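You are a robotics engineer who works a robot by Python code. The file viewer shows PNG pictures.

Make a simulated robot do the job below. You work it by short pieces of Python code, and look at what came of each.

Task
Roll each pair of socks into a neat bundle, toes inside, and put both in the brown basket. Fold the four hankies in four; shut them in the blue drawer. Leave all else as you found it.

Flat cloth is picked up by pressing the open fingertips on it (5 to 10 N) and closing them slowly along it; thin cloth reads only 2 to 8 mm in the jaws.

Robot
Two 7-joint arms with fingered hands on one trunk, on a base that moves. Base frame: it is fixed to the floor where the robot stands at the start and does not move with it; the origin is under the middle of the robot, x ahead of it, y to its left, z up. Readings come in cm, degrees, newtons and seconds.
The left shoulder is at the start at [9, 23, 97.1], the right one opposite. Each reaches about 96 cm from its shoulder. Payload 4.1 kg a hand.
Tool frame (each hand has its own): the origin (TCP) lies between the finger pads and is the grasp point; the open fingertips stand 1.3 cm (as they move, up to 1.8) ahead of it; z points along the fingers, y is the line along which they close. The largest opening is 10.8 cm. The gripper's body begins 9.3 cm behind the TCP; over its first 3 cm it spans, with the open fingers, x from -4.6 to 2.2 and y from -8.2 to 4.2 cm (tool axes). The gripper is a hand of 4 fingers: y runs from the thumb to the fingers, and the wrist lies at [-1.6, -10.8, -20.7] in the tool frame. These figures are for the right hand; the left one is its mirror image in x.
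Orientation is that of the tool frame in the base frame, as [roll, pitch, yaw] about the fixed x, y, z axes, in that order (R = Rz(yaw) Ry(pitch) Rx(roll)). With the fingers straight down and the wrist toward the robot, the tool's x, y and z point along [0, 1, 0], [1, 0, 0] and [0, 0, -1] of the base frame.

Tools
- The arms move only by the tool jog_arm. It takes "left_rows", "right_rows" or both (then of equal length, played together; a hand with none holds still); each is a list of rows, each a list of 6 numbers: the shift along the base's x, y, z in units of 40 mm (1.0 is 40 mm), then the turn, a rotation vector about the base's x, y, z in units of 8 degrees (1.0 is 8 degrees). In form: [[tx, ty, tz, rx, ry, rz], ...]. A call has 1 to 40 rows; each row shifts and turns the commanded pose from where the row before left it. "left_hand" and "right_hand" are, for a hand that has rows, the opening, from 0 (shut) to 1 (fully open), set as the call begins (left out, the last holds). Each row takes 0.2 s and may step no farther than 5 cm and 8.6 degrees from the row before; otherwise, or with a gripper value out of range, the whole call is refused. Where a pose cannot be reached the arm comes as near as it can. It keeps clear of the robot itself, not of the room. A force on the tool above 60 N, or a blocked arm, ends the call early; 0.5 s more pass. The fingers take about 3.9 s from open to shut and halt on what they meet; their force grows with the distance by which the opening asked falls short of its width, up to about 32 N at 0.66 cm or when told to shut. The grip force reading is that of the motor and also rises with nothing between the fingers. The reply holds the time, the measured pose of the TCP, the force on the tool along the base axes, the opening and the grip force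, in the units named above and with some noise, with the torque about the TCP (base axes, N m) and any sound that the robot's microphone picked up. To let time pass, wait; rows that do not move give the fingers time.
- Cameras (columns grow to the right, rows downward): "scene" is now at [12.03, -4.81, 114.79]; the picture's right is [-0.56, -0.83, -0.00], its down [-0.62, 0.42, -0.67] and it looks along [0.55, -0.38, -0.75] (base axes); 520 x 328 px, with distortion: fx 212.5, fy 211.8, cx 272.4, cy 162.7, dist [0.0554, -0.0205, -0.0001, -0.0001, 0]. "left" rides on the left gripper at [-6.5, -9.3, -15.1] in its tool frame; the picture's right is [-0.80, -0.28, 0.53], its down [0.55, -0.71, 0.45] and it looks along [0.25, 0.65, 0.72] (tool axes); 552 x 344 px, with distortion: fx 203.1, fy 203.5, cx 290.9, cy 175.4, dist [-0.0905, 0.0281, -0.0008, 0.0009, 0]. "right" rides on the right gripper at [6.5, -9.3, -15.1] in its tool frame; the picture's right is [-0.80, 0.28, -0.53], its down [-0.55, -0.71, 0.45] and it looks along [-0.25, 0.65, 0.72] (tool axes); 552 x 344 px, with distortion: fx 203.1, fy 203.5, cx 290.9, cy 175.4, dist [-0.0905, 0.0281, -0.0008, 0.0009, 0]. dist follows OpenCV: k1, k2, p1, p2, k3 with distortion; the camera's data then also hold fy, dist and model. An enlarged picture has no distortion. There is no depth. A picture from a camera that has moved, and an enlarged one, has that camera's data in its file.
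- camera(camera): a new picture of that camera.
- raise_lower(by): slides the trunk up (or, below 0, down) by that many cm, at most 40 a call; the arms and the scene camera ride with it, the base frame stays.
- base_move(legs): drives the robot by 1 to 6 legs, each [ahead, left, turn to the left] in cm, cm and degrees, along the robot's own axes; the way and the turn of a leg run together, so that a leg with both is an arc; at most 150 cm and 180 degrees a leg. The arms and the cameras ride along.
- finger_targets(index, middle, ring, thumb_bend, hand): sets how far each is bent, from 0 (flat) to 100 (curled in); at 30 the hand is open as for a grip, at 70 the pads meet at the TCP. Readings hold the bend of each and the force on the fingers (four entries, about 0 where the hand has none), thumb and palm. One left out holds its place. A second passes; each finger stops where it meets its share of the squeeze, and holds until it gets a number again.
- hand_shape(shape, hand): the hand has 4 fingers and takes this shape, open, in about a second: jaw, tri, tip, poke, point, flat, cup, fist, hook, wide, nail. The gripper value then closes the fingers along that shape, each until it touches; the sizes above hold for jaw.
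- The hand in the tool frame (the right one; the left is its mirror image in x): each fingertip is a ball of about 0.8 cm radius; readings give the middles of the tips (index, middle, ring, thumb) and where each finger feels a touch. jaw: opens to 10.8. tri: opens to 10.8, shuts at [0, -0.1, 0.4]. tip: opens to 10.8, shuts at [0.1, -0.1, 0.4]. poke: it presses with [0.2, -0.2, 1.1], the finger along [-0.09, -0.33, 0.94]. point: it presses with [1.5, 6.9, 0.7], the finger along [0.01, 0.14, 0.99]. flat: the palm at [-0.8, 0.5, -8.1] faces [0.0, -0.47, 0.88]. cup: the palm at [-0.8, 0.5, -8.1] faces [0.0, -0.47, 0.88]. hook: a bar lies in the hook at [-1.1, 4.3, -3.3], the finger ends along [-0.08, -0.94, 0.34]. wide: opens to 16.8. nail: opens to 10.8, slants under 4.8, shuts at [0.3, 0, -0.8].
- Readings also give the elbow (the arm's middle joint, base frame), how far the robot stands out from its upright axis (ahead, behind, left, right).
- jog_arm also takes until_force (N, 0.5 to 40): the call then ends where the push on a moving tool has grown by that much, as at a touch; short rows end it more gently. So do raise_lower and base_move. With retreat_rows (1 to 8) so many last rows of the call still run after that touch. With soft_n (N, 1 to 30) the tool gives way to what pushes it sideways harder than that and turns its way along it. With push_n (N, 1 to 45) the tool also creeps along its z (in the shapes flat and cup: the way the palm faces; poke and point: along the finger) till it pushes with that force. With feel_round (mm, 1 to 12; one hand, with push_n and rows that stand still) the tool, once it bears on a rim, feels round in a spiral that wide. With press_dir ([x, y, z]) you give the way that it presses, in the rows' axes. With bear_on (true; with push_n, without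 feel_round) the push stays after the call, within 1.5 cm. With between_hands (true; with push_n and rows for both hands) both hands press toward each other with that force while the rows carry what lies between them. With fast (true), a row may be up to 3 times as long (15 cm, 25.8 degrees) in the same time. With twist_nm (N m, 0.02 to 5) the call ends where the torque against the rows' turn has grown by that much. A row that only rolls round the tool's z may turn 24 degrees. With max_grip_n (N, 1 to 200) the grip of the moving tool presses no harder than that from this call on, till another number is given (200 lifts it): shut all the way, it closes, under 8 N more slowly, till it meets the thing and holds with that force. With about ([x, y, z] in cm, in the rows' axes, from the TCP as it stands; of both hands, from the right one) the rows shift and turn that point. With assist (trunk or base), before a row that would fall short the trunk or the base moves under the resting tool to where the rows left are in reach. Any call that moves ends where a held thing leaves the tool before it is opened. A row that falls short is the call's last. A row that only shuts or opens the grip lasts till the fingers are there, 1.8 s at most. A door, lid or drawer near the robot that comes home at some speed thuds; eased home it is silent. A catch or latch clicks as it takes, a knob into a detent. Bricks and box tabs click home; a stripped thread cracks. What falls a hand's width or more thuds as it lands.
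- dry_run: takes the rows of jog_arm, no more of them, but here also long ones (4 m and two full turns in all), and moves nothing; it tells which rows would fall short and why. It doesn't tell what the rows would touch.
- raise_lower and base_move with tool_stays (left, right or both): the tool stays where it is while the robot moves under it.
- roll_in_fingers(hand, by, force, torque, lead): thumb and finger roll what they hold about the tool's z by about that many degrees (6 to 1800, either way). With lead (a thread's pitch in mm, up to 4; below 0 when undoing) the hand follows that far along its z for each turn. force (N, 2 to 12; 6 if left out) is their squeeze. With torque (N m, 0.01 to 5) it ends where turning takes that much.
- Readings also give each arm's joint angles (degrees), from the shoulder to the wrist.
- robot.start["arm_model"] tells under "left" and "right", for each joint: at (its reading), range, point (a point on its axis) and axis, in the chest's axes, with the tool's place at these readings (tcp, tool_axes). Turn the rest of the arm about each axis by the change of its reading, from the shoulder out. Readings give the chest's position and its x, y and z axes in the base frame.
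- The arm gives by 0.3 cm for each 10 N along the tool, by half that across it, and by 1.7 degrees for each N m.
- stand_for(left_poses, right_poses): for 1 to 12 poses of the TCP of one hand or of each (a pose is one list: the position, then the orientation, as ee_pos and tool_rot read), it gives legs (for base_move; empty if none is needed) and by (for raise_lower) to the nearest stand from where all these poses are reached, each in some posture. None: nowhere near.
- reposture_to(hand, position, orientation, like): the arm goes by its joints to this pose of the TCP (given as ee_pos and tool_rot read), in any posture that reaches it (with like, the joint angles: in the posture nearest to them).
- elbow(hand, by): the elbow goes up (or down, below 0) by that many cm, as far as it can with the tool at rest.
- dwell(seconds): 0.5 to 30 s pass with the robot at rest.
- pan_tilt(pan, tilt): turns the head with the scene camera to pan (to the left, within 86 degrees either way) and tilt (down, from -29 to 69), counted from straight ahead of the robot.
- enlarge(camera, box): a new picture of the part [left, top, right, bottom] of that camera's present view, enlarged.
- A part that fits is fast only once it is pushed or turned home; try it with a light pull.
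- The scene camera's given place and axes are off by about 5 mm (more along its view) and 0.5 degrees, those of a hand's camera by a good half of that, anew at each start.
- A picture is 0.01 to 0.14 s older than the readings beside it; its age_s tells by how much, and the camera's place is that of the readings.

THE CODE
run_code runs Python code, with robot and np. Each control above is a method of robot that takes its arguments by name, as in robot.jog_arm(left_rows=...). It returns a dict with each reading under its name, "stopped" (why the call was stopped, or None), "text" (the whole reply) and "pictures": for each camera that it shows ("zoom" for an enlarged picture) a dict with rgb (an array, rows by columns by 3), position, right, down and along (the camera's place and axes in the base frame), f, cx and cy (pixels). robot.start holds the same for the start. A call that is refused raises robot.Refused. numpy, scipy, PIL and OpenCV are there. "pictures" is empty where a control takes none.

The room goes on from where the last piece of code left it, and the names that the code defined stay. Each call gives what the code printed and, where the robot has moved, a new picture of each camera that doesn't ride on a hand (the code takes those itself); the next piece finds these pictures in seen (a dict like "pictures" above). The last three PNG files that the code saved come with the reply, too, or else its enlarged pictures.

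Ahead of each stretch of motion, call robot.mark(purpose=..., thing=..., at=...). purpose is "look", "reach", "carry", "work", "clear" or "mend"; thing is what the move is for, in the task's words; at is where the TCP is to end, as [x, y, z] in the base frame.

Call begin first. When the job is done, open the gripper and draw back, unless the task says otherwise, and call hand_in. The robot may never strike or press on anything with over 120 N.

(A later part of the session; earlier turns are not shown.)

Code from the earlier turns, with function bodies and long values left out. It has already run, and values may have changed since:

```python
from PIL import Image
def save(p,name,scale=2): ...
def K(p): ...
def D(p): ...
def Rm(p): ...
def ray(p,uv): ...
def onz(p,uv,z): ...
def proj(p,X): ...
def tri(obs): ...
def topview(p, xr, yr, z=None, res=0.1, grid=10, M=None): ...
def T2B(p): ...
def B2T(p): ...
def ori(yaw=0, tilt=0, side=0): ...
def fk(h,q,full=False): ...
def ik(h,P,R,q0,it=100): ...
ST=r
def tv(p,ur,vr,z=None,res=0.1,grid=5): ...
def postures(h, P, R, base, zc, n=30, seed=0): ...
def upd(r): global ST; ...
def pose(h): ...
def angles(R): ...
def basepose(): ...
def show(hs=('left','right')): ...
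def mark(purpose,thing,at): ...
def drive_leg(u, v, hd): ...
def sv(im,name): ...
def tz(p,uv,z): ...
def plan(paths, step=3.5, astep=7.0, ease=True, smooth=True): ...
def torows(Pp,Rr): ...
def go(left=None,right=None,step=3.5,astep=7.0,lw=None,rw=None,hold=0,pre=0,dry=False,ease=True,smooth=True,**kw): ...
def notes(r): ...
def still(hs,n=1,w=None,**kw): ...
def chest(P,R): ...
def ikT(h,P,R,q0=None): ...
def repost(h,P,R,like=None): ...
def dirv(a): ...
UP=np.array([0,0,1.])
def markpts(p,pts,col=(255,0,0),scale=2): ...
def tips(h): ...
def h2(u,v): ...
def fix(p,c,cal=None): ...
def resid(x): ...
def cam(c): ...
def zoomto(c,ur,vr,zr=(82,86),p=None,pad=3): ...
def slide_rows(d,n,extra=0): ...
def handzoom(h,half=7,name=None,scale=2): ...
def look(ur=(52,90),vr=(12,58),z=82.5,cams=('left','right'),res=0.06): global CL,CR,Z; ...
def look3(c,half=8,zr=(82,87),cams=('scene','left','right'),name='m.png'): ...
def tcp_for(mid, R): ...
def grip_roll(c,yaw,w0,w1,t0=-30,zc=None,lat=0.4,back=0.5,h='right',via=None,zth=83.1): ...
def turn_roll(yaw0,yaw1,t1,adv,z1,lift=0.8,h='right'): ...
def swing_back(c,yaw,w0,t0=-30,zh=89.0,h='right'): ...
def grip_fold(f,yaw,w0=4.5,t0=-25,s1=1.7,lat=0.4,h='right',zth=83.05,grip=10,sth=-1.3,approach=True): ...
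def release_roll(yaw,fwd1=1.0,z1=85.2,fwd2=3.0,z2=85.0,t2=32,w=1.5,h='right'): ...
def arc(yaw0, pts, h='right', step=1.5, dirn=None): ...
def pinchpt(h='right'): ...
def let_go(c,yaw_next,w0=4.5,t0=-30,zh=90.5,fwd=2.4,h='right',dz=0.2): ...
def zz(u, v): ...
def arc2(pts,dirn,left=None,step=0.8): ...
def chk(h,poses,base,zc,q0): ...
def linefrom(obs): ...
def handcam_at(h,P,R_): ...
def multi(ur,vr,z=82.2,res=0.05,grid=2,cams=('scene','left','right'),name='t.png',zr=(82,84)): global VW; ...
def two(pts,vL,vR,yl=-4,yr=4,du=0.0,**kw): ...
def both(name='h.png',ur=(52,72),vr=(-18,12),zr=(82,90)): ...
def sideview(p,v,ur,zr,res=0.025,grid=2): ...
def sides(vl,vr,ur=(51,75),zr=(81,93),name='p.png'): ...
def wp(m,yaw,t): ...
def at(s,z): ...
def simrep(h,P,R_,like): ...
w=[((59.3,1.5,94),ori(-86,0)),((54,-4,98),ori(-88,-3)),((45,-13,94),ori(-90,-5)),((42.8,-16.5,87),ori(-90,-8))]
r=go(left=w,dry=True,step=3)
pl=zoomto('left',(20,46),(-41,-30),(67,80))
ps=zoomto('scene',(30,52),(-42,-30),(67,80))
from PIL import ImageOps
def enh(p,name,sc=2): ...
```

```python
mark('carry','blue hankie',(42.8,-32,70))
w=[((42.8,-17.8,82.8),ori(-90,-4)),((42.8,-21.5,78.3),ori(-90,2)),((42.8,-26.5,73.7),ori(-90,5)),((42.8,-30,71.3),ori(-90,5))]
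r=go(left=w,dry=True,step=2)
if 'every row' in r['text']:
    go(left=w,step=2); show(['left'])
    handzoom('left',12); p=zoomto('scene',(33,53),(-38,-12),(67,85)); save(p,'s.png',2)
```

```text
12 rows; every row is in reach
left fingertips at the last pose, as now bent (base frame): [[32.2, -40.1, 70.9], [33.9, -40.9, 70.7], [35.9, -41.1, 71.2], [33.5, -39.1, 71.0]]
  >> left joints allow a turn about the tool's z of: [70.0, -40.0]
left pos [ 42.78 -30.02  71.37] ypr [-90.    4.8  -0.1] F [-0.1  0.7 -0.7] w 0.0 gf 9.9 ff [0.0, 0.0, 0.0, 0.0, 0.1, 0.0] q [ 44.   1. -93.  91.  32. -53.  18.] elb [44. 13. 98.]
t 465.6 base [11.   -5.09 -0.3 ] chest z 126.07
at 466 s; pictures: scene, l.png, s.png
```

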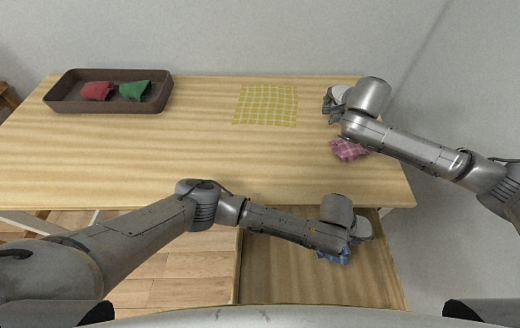

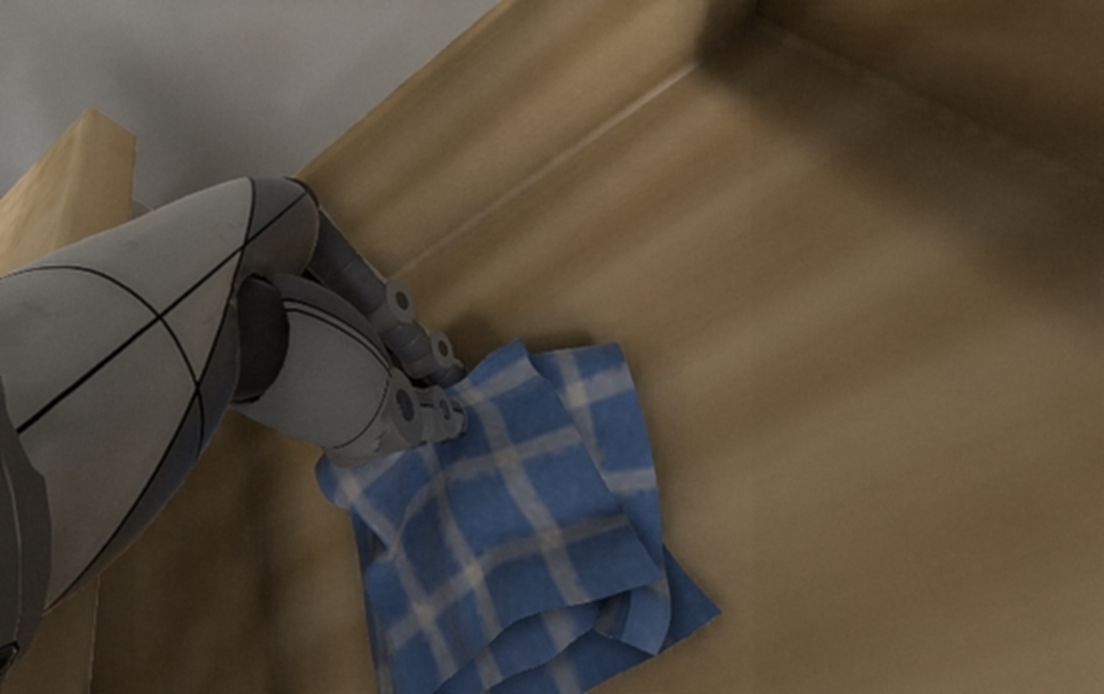

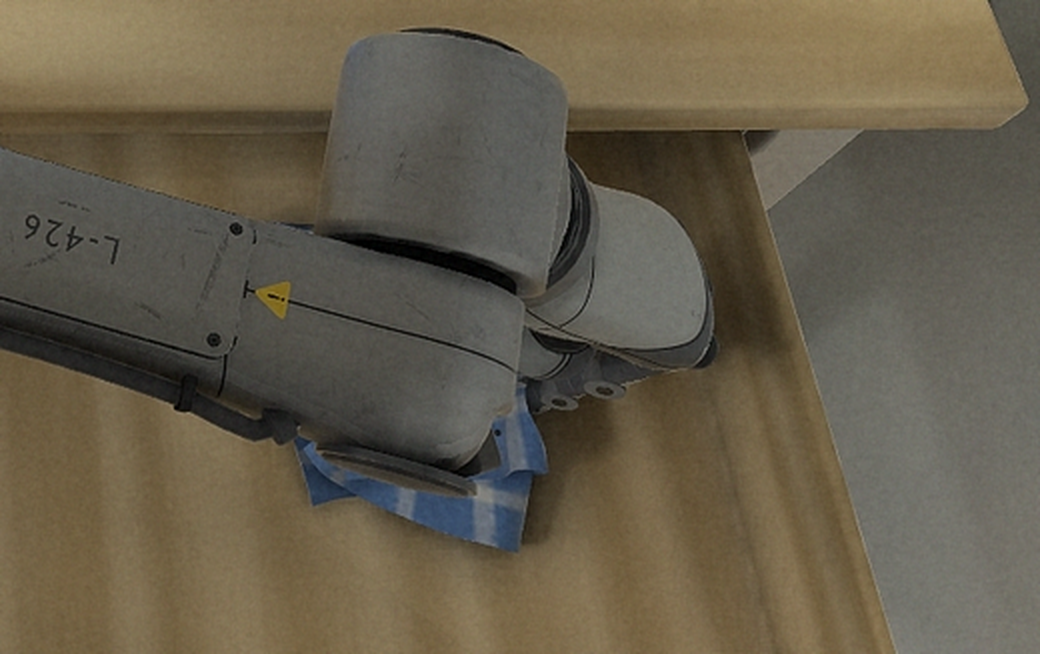

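```python
go(left=[((42.8,-32.2,69.5),ori(-90,0))],step=1.0); show(['left'])
mark('clear','blue hankie',(43,-22,90))
go(left=[((42.8,-32.3,70.2),ori(-90,0))],lw=2.6,pre=4,step=0.7)
go(left=[((42.8,-32,76),ori(-90,0)),((43,-24,87),ori(-88,-5)),((46,-10,92),ori(-75,-8))],step=3.5); show(['left'])
ps=zoomto('scene',(33,53),(-38,-14),(67,70)); save(ps,'s.png',2); sv(tv(ps,(30,54),(-40,-12),z=68,res=0.04,grid=2),'t.png'); pl=zoomto('left',(33,53),(-36,-16),(67,70)); enh(pl,'l.png')
```

```text
>> left joints allow a turn about the tool's z of: [60.0, -30.0]
left pos [ 42.78 -32.2   69.69] ypr [-90.    0.2   0.1] F [-2.1  1.   4.9] w 0.0 gf 9.8 ff [0.0, 0.0, 0.1, 0.0, 0.0, 0.1] q [ 41.  -1. -93.  86.  29. -46.  17.] elb [43. 12. 97.]
t 466.9 base [11.   -5.09 -0.3 ] chest z 126.08
  >> left joints allow a turn about the tool's z of: [60.0, -30.0]
  >> left joints allow a turn about the tool's z of: [280.0, -80.0]
left pos [46.04 -9.89 92.05] ypr [-74.9  -8.4  -0.4] F [-0.5 -2.2 -0.3] w 2.7 gf 0.0 ff [0.1, 0.0, 0.0, 0.0, 0.0, 0.0] q [ 39.  38. -76. 143.  25. -64.  31.] elb [ 43.  37. 103.]
t 472.6 base [11.   -5.09 -0.3 ] chest z 126.08
at 473 s; pictures: scene, s.png, t.png, l.png
```

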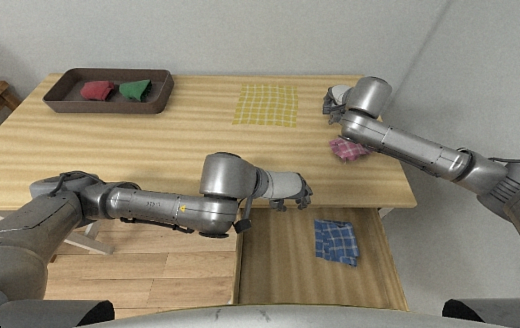

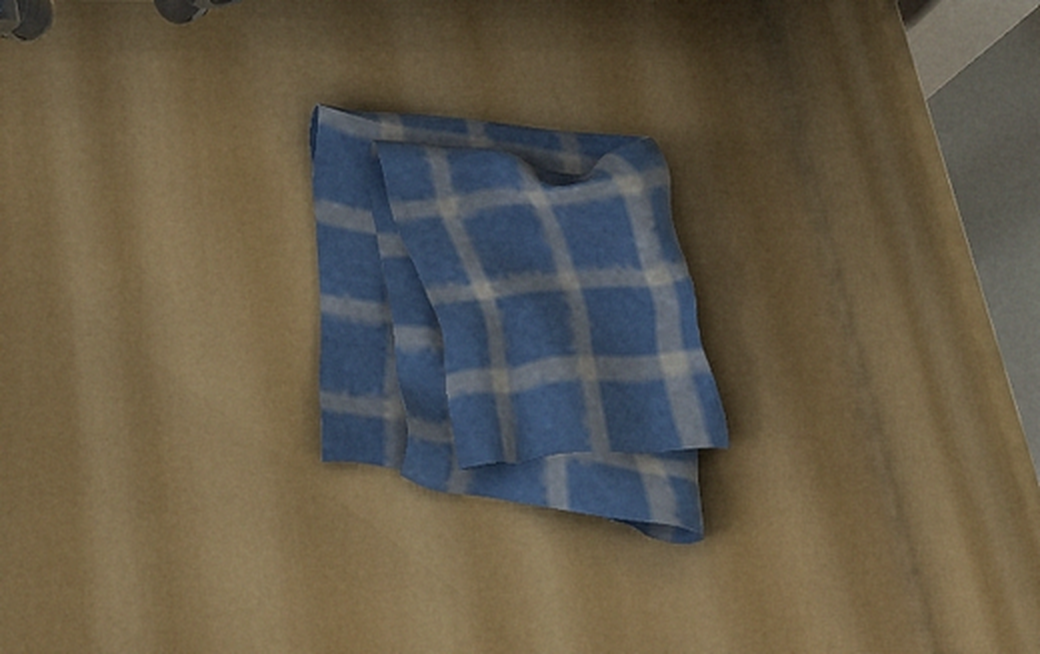

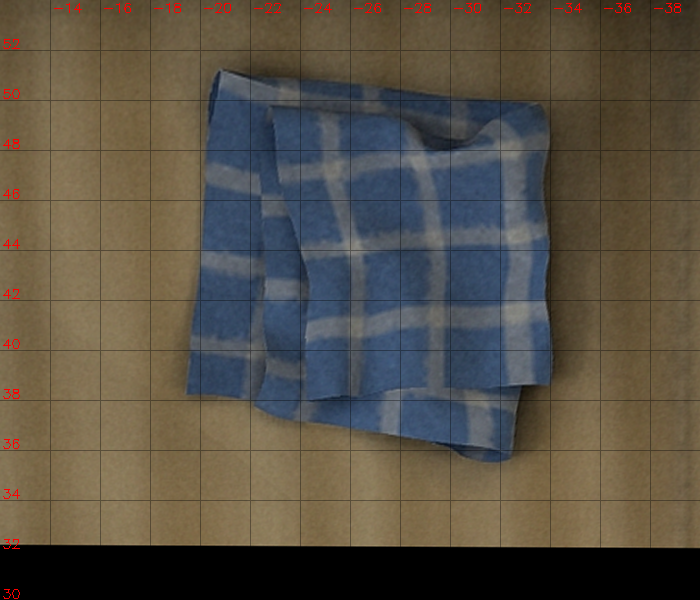

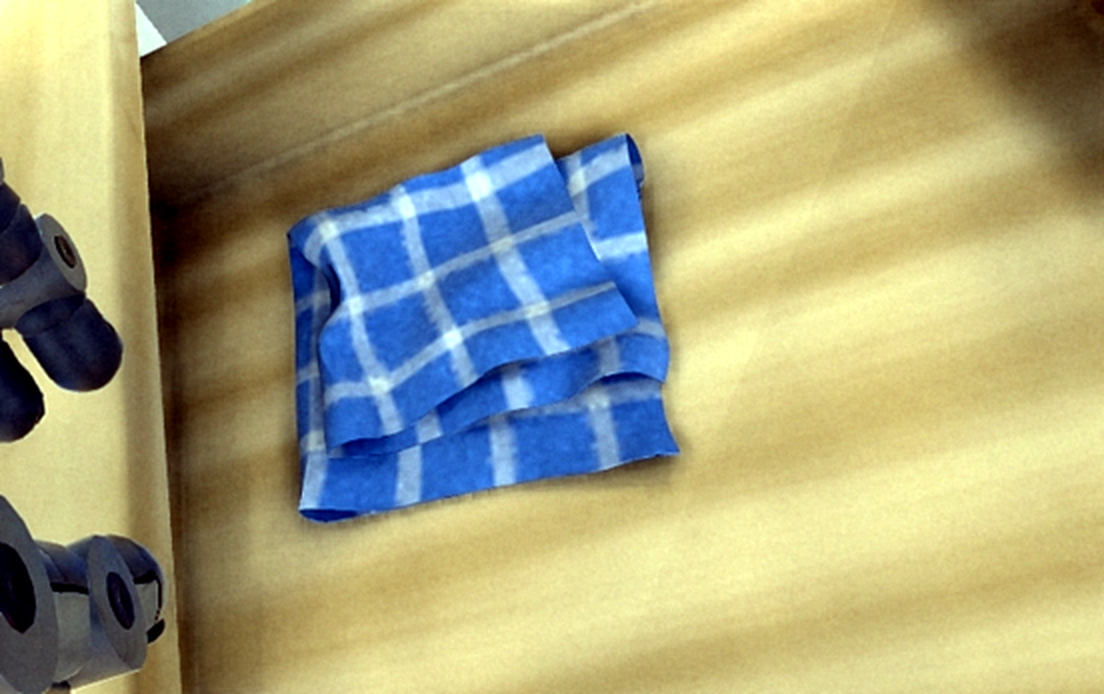

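```python
def T3(a,b): 
    r=tri([(ps,h2(*a)),(pl,h2(*b))]); return B2T(r[0] if isinstance(r,tuple) else r).round(1),(np.round(r[1],2) if isinstance(r,tuple) else '')
for n,a,b in [('L2 corner',(323,462),(678,455)),('L3 corner',(402,475),(665,382)),('L4 corner',(463,468),(636,325)),('L4 e s1',(447,383),(575,349)),('L4 e s2',(430,296),(500,367)),('L4 far',(375,142),(332,447)),('L3 s1',(407,430),(630,372)),('L3 s2',(394,335),(525,410)),('fold near',(728,447),(543,135)),('inner near',(700,540),(628,134)),('far left',(318,105),(300,513))]:
    print(n,T3(a,b))
```

```text
L2 corner (array([ 38.1, -19.4,  67.9]), array([0.15, 0.15]))
L3 corner (array([ 37.6, -22.2,  67.7]), array([0.2, 0.2]))
L4 corner (array([ 37.8, -24.2,  68.4]), array([0.18, 0.18]))
L4 e s1 (array([ 40.1, -23.8,  69. ]), array([0.52, 0.52]))
L4 e s2 (array([ 42.7, -23.4,  70.1]), array([0.67, 0.67]))
L4 far (array([ 49.1, -22.6,  69.1]), array([0.24, 0.24]))
L3 s1 (array([ 38.6, -22.1,  69.3]), array([0.39, 0.39]))
L3 s2 (array([ 42.3, -22.5,  68. ]), array([0.28, 0.28]))
fold near (array([ 38.2, -33.5,  69. ]), array([0.23, 0.23]))
inner near (array([ 35.4, -31.9,  69.1]), array([0.11, 0.11]))
far left (array([ 51. , -20.8,  68.1]), array([0.14, 0.14]))
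at 473 s; pictures: none, as the robot has not moved
```

```python
P=np.array([40.3,-23.7,0]); mark('mend','blue hankie',P+69.3*UP)
w=[((41.5,-20,84),ori(-85,-8)),(P+73*UP,ori(-86,-8)),(P+69.35*UP,ori(-86,-8))]
go(left=w,lw=3.9,step=3); show(['left']); print(tips('left'))
handzoom('left',8)
```

```text
>> left joints allow a turn about the tool's z of: [50.0, -70.0]
left pos [ 40.31 -23.74  69.65] ypr [-86.1  -7.7   0.2] F [-0.4  0.4 10.9] w 3.97 gf 0.2 ff [0.0, 0.0, 0.0, 0.1, 0.1, 0.0] q [ 30.  14. -91. 101.  14. -41.  19.] elb [38. 23. 93.]
t 475.2 base [11.   -5.09 -0.3 ] chest z 126.08
[[ 39.52 -26.47  69.61]
 [ 41.43 -26.45  69.58]
 [ 43.23 -26.34  70.06]
 [ 40.3  -21.1   68.93]]
at 475 s; pictures: scene, l.png
```

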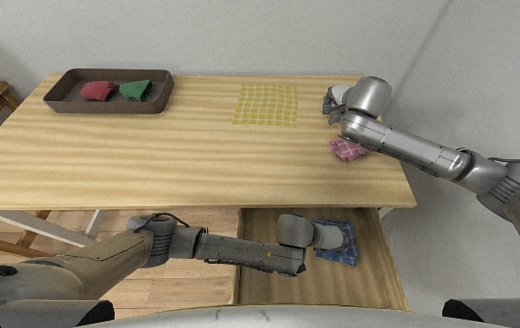

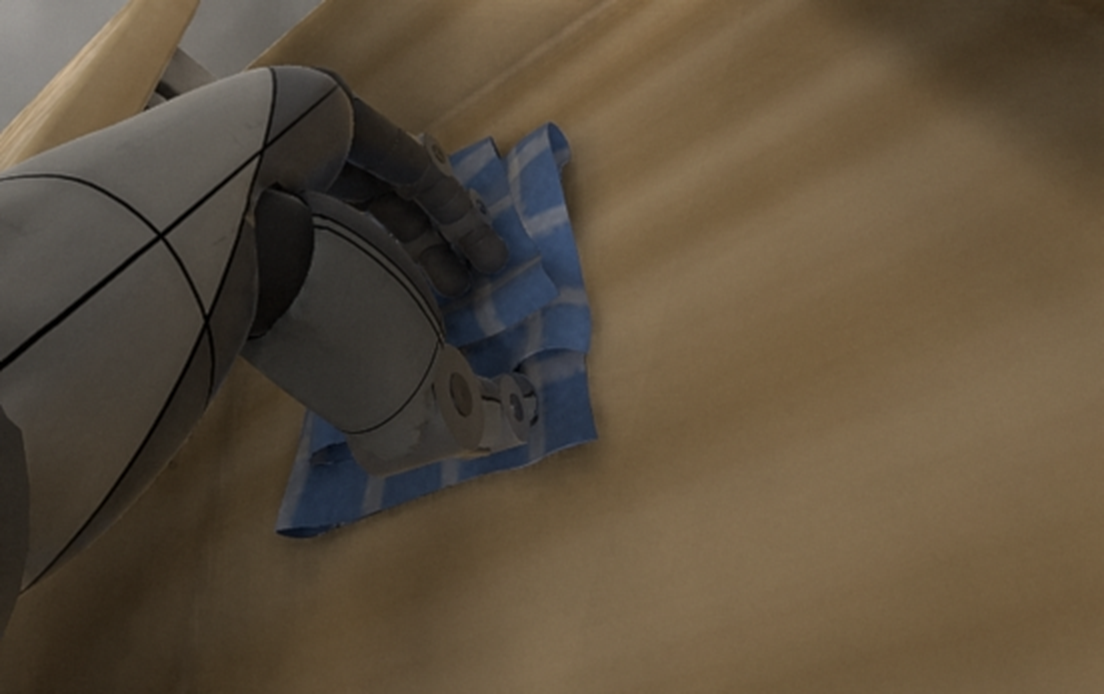

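```python
r=upd(robot.jog_arm(left_rows=slide_rows(1.95*dirv(94)+0.15*UP,7,2),left_hand=0,max_grip_n=10)); show(['left']); print(tips('left'))
z=handzoom('left',8); enh(z,'l.png'); p=zoomto('scene',(33,53),(-38,-14),(67,70)); save(p,'s.png',2)
```

```text
left pos [ 40.21 -21.87  69.58] ypr [-86.1  -8.    0.1] F [-0.8 -1.2  2.6] w 0.0 gf 9.9 ff [0.0, 0.0, 0.0, 0.1, 0.0, 0.0] q [ 29.  17. -92. 104.  14. -41.  18.] elb [37. 25. 93.]
t 477.4 base [11.   -5.09 -0.3 ] chest z 126.05
[[ 39.17 -22.14  69.18]
 [ 41.28 -22.05  69.08]
 [ 43.06 -21.68  69.52]
 [ 40.1  -21.23  69.01]]
at 477 s; pictures: scene, l.png, s.png
```

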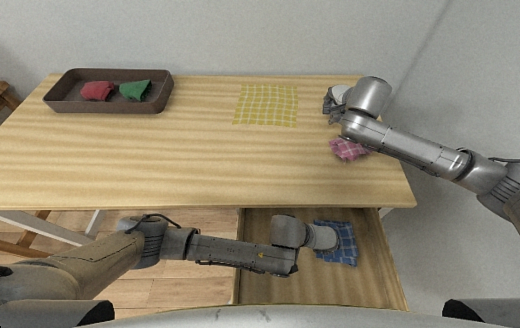

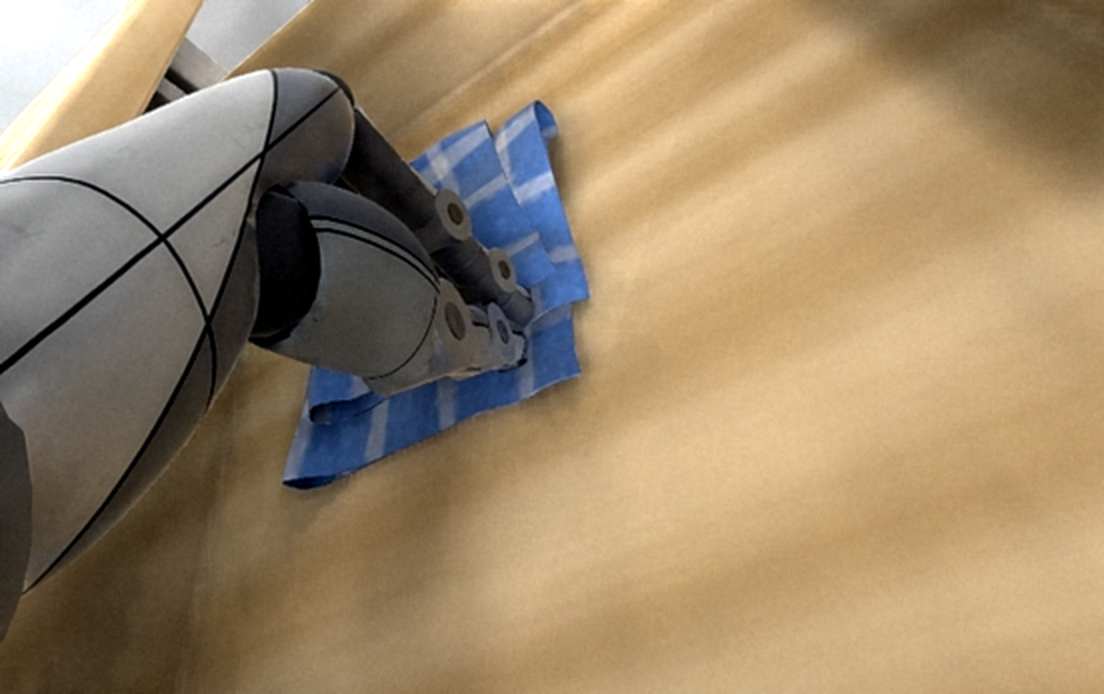

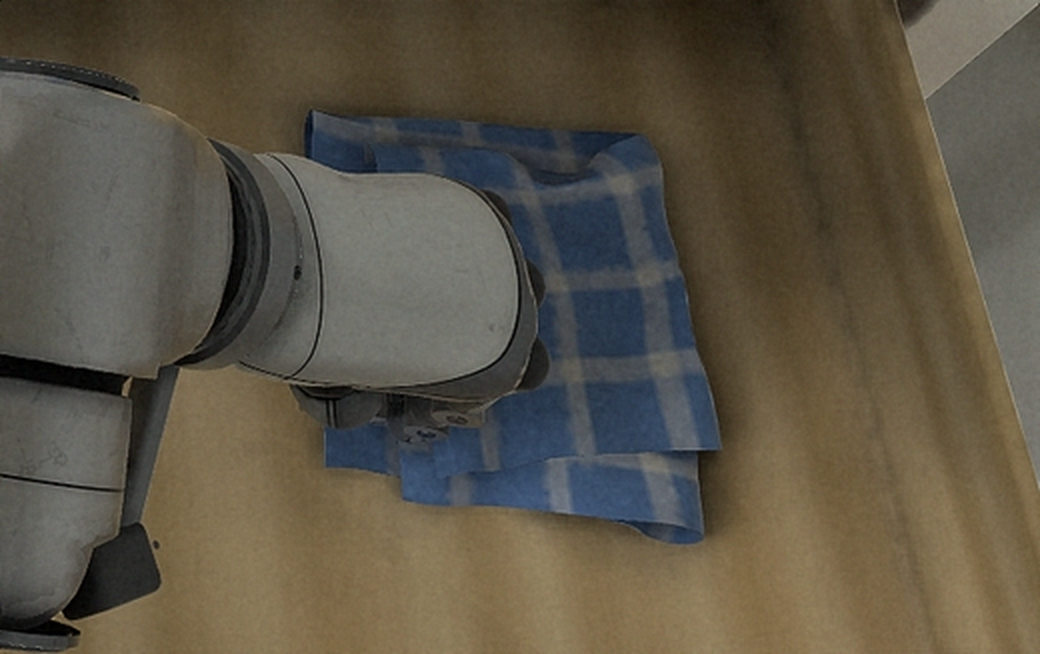

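```python
mark('mend','blue hankie',(40.3,-19.6,70.5))
go(left=[((40.3,-21.4,70.8),ori(-86,-8)),((40.4,-19.5,70.6),ori(-86,-8))],step=0.8); show(['left'])
z=handzoom('left',8); enh(z,'l.png'); p=zoomto('scene',(33,53),(-38,-14),(67,70)); save(p,'s.png',2)
```

```text
>> left joints allow a turn about the tool's z of: [70.0, -80.0]
left pos [ 40.36 -19.46  70.47] ypr [-86.   -7.9   0.1] F [ 0.1 -2.2  0. ] w 0.0 gf 3.4 ff [0.1, 0.0, 0.0, 0.0, 0.1, 0.0] q [ 29.  21. -91. 108.  14. -41.  18.] elb [38. 28. 94.]
t 479.2 base [11.   -5.09 -0.3 ] chest z 126.05
at 481 s; pictures: scene, l.png, s.png
```

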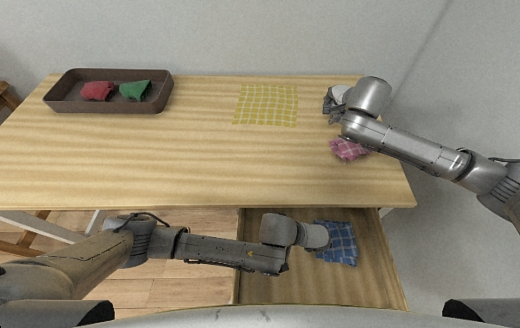

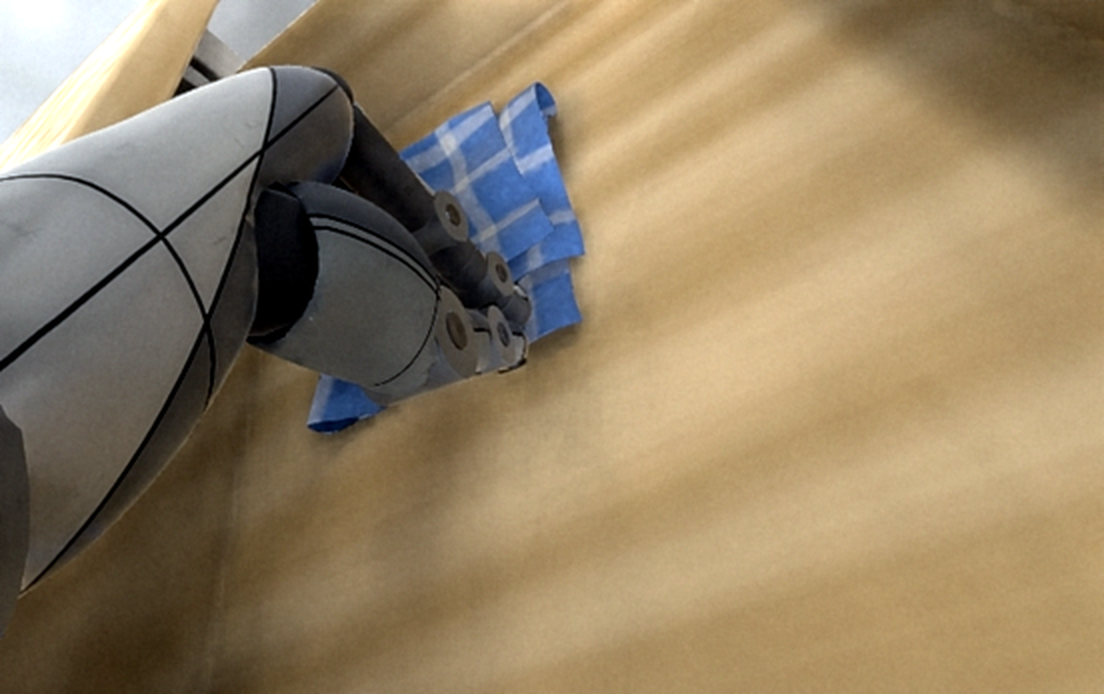

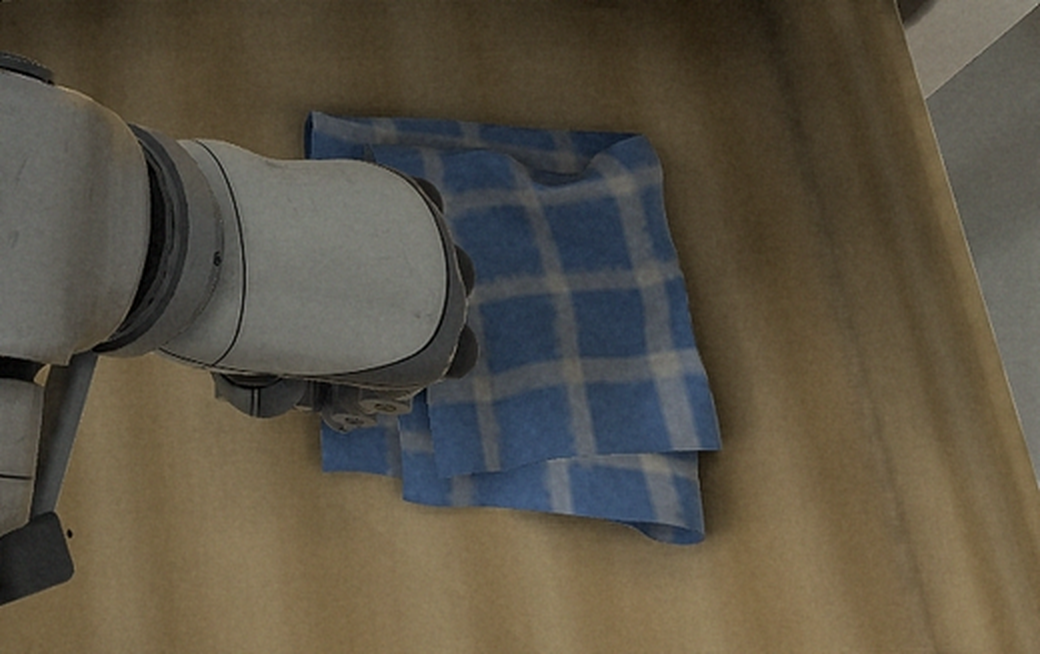

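```python
multi((80,116),(-20,16),cams=('scene','right'),res=0.05,z=82.3)
Zp=zoomto('scene',(62,104),(-50,-22),(82,87)); save(Zp,'s.png',2)
```

```text
at 486 s; pictures: t.png, s.png
```

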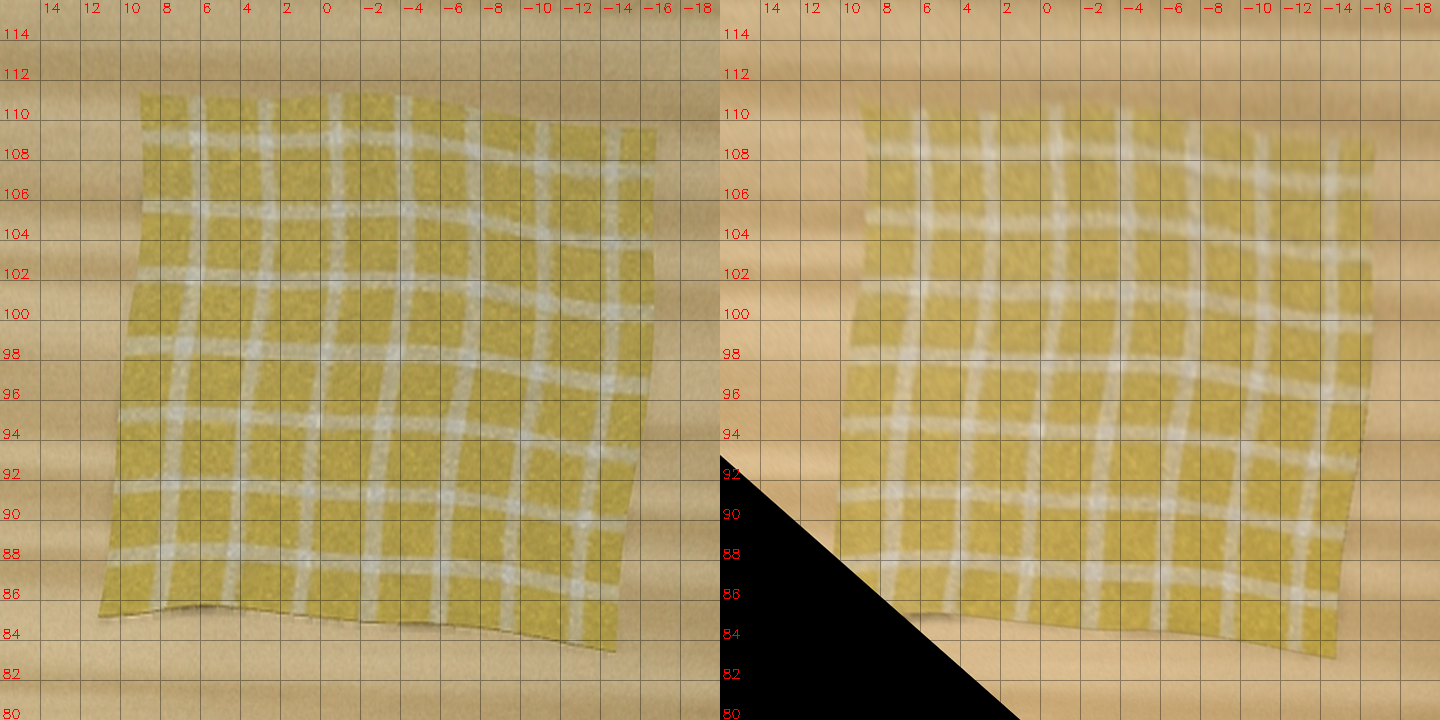

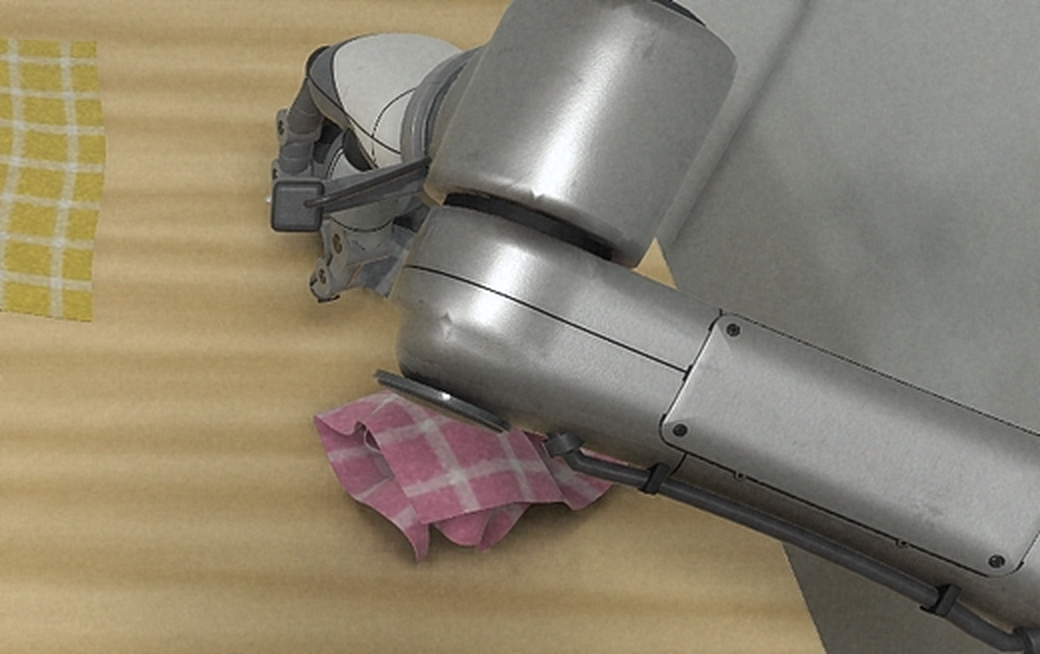

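```python
PL=np.array([86.5,8.7,0]); PR=np.array([84.8,-12.7,0])
wl=[((41,-17,80),ori(-84,-6)),((50,-6,90),ori(-70,-8)),((68,5,92),ori(-35,-8)),(PL+87*UP-[0.5,0,0],ori(-7,-5.5))]
wr=[((78.5,-23.5,94),ori(4,-10)),((79.5,-22.5,93.5),ori(3,-9)),((82,-17,91),ori(0,-7)),(PR+87*UP-[0.5,0,0],ori(-1,-5.5))]
chk('left',wl,basepose(),126.1,ST['left_joint angles'])
r=go(left=wl,right=wr,dry=True,step=4.2,astep=8)
if 'every row' in r['text']:
    mark('reach','yellow hankie',PL+87*UP); go(left=wl,right=wr,lw=2.3,rw=2.3,step=4.2,astep=8); show()
    multi((80,96),(-20,16),cams=('left','right'),res=0.05,z=82.3); save(cam('scene'),'scene.png',2)
```

```text
l [ 41 -17  80] [-84.  -6.   0.] q [ 35.  25. -88. 124.  18. -55.  24.] e 0.0 elb [41. 30. 97.] wr [41. -4. 99.]
l [50 -6 90] [-70.  -8.   0.] q [ 38.  44. -75. 139.  26. -57.  31.] e 0.0 elb [ 42.  41. 105.] wr [ 47.   7. 109.]
l [68  5 92] [-35.  -8.   0.] q [ 38.  49. -59. 125.  25. -60.  47.] e 0.0 elb [ 41.  44. 107.] wr [ 58.  14. 111.]
l [86.   8.7 87. ] [-7. -5. -0.] q [ 46.  34. -56.  87.  22. -61.  57.] e 0.0 elb [ 48.  34. 106.] wr [ 74.  12. 107.]
18 rows; every row is in reach
left fingertips at the last pose, as now bent (base frame): [[85.1, -15.6, 86.6], [85.9, -13.9, 86.6], [86.7, -12.3, 87.0], [84.5, -14.5, 86.6]]
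right fingertips at the last pose, as now bent (base frame): [[80.3, -34.7, 86.8], [79.8, -36.4, 86.7], [79.3, -38.0, 87.2], [75.5, -34.3, 86.5]]
  >> left joints allow a turn about the tool's z of: [100.0, -50.0]
  >> right joints allow a turn about the tool's z of: [50.0, -120.0]
left pos [86.09  8.72 86.95] ypr [-7.2 -5.2  0.1] F [-0.4 -0.4 -0.9] w 2.38 gf 0.0 ff [0.1, 0.0, 0.0, 0.1, 0.1, 0.0] q [ 46.  34. -56.  89.  22. -62.  57.] elb [ 48.  34. 106.]
right pos [ 84.33 -12.59  87.02] ypr [-0.7 -5.4  0. ] F [2.9 1.2 0. ] w 2.32 gf 0.0 ff [0.0, 0.0, 0.0, 0.0, 0.1, 0.0] q [ 47.  26. -58.  88.  14. -72.  68.] elb [ 49. -39. 104.]
t 493.0 base [11.   -5.09 -0.3 ] chest z 126.08
at 493 s; pictures: scene, t.png, scene.png
```

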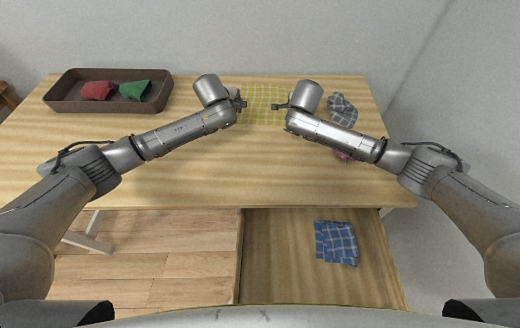

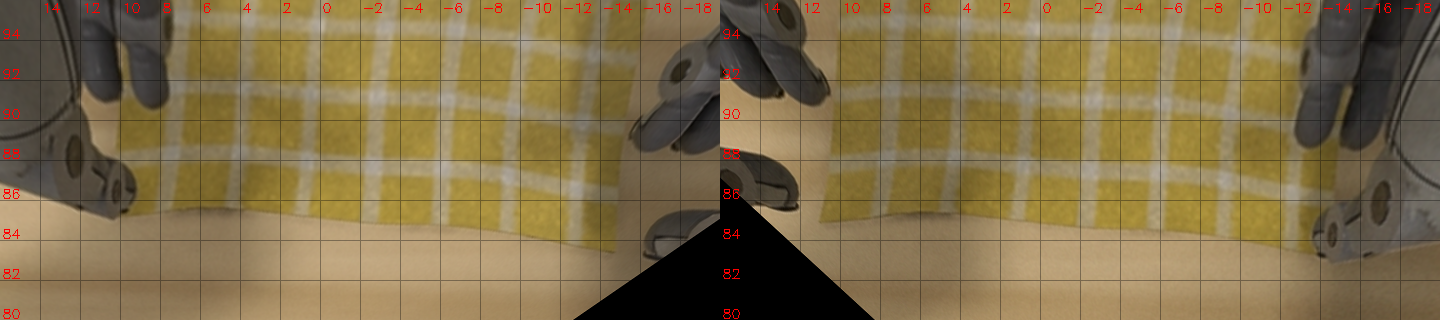

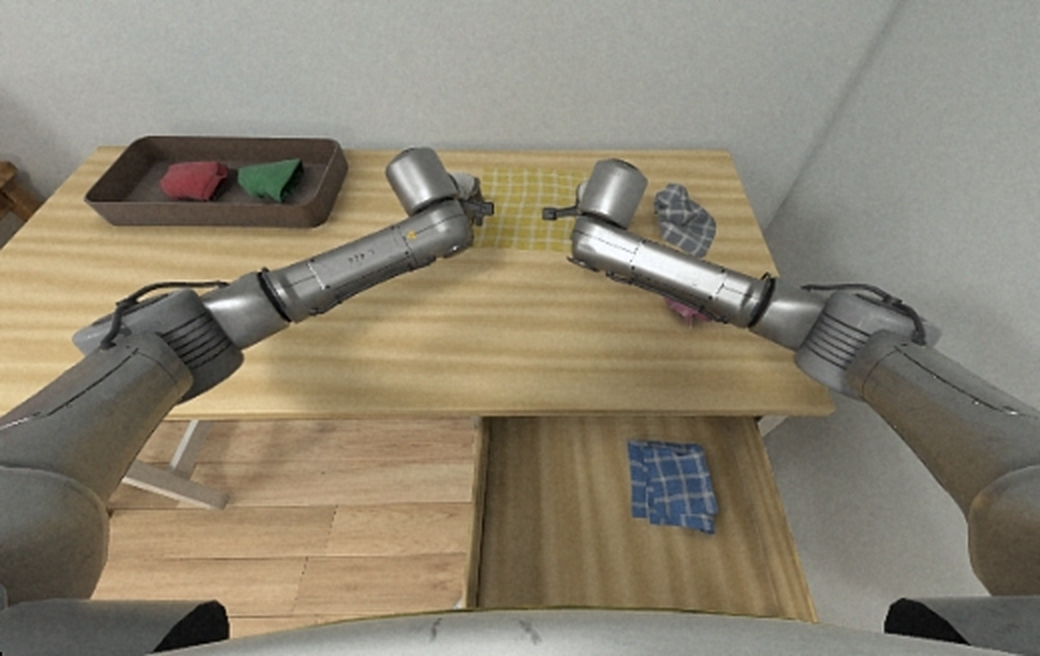

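```python
PL=np.array([86.45,8.7,0]); PR=np.array([84.7,-12.5,0])
mark('reach','yellow hankie',PL+83.3*UP)
go(left=[(PL+83.7*UP,ori(-7,-5))],right=[(PR+83.7*UP,ori(-1,-5))],step=1.5)
still(['left','right'],6,push_n=7); show(); print(tips('left'),tips('right'))
still(['left','right'],7,w=0,push_n=7,max_grip_n=10); show()
mark('work','yellow hankie',(82,9,87))
go(left=[((82.5,9.0,87),ori(-5,-3))],right=[((81.5,-12.3,87),ori(1,-3))],step=1.5); show()
z=handzoom('left',8); z=handzoom('right',8); save(zoomto('scene',(78,112),(-20,14)),'s.png',2)
```

```text
>> left joints allow a turn about the tool's z of: [90.0, -50.0]
  >> right joints allow a turn about the tool's z of: [50.0, -110.0]
  >> left_mean force: [-1.91, 0.12, 5.44]
  >> left_touch: [-, -, -, [-0.23, -2.27, 1.22]]
  >> right_mean force: [0.78, -2.27, 6.24]
  >> right_touch: [-, -, -, [0.32, -2.39, 1.27]]
  >> left joints allow a turn about the tool's z of: [90.0, -50.0]
  >> right joints allow a turn about the tool's z of: [50.0, -110.0]
left pos [86.45  8.76 83.38] ypr [-6.7 -5.   0. ] F [-2.7  0.4  9. ] w 2.16 gf 0.1 ff [0.0, 0.0, 0.0, 0.0, 8.8, 0.0] q [ 44.  32. -57.  83.  20. -58.  56.] elb [ 47.  33. 104.]
right pos [ 84.68 -12.52  83.54] ypr [-1.1 -5.2 -0. ] F [ 1.4 -2.7  8.8] w 2.16 gf 0.1 ff [0.0, 0.1, 0.0, 0.1, 6.0, 0.0] q [ 46.  24. -59.  82.  12. -68.  68.] elb [ 48. -38. 103.]
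t 496.4 base [11.   -5.09 -0.3 ] chest z 126.09
[[88.24  7.63 83.04]
 [88.45  9.48 83.13]
 [88.74 11.29 83.51]
 [84.54  9.14 82.92]] [[ 86.66 -11.78  83.27]
 [ 86.65 -13.56  83.28]
 [ 86.69 -15.25  83.77]
 [ 82.8  -12.51  83.06]]
  >> left_mean force: [-2.72, 1.9, 6.22]
  >> right_mean force: [-0.16, -1.41, 7.34]
  >> left joints allow a turn about the tool's z of: [90.0, -50.0]
  >> right joints allow a turn about the tool's z of: [50.0, -110.0]
left pos [86.49  8.72 83.16] ypr [-6.7 -5.1 -0. ] F [-3.9  1.   5.1] w 0.0 gf 10.1 ff [0.1, 0.0, 0.0, 0.0, 0.0, 0.0] q [ 44.  32. -56.  83.  20. -57.  56.] elb [ 47.  33. 104.]
right pos [ 84.7  -12.49  83.39] ypr [-1.1 -5.3 -0. ] F [-0.2 -1.5  7.6] w 0.0 gf 9.4 ff [0.0, 0.1, 0.0, 0.0, 0.0, 0.0] q [ 46.  24. -59.  82.  12. -68.  69.] elb [ 48. -38. 103.]
t 499.9 base [11.   -5.09 -0.3 ] chest z 126.08
  >> left joints allow a turn about the tool's z of: [130.0, -50.0]
  >> right joints allow a turn about the tool's z of: [50.0, -130.0]
left pos [82.56  9.09 86.63] ypr [-4.9 -3.   0.1] F [ 0.4  0.2 -2.7] w 0.0 gf 3.8 ff [0.0, 0.0, 0.1, 0.0, 0.0, 0.0] q [ 43.  35. -54.  95.  21. -68.  59.] elb [ 46.  35. 104.]
right pos [ 81.56 -12.31  86.71] ypr [ 0.8 -3.1 -0.1] F [ 0.6 -0.9 -0.5] w 0.0 gf 3.1 ff [0.1, 0.1, 0.0, 0.0, 0.0, 0.0] q [ 45.  27. -57.  93.  16. -76.  67.] elb [ 48. -40. 103.]
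t 501.4 base [11.   -5.09 -0.3 ] chest z 126.08
at 504 s; pictures: scene, l.png, r.png, s.png
```

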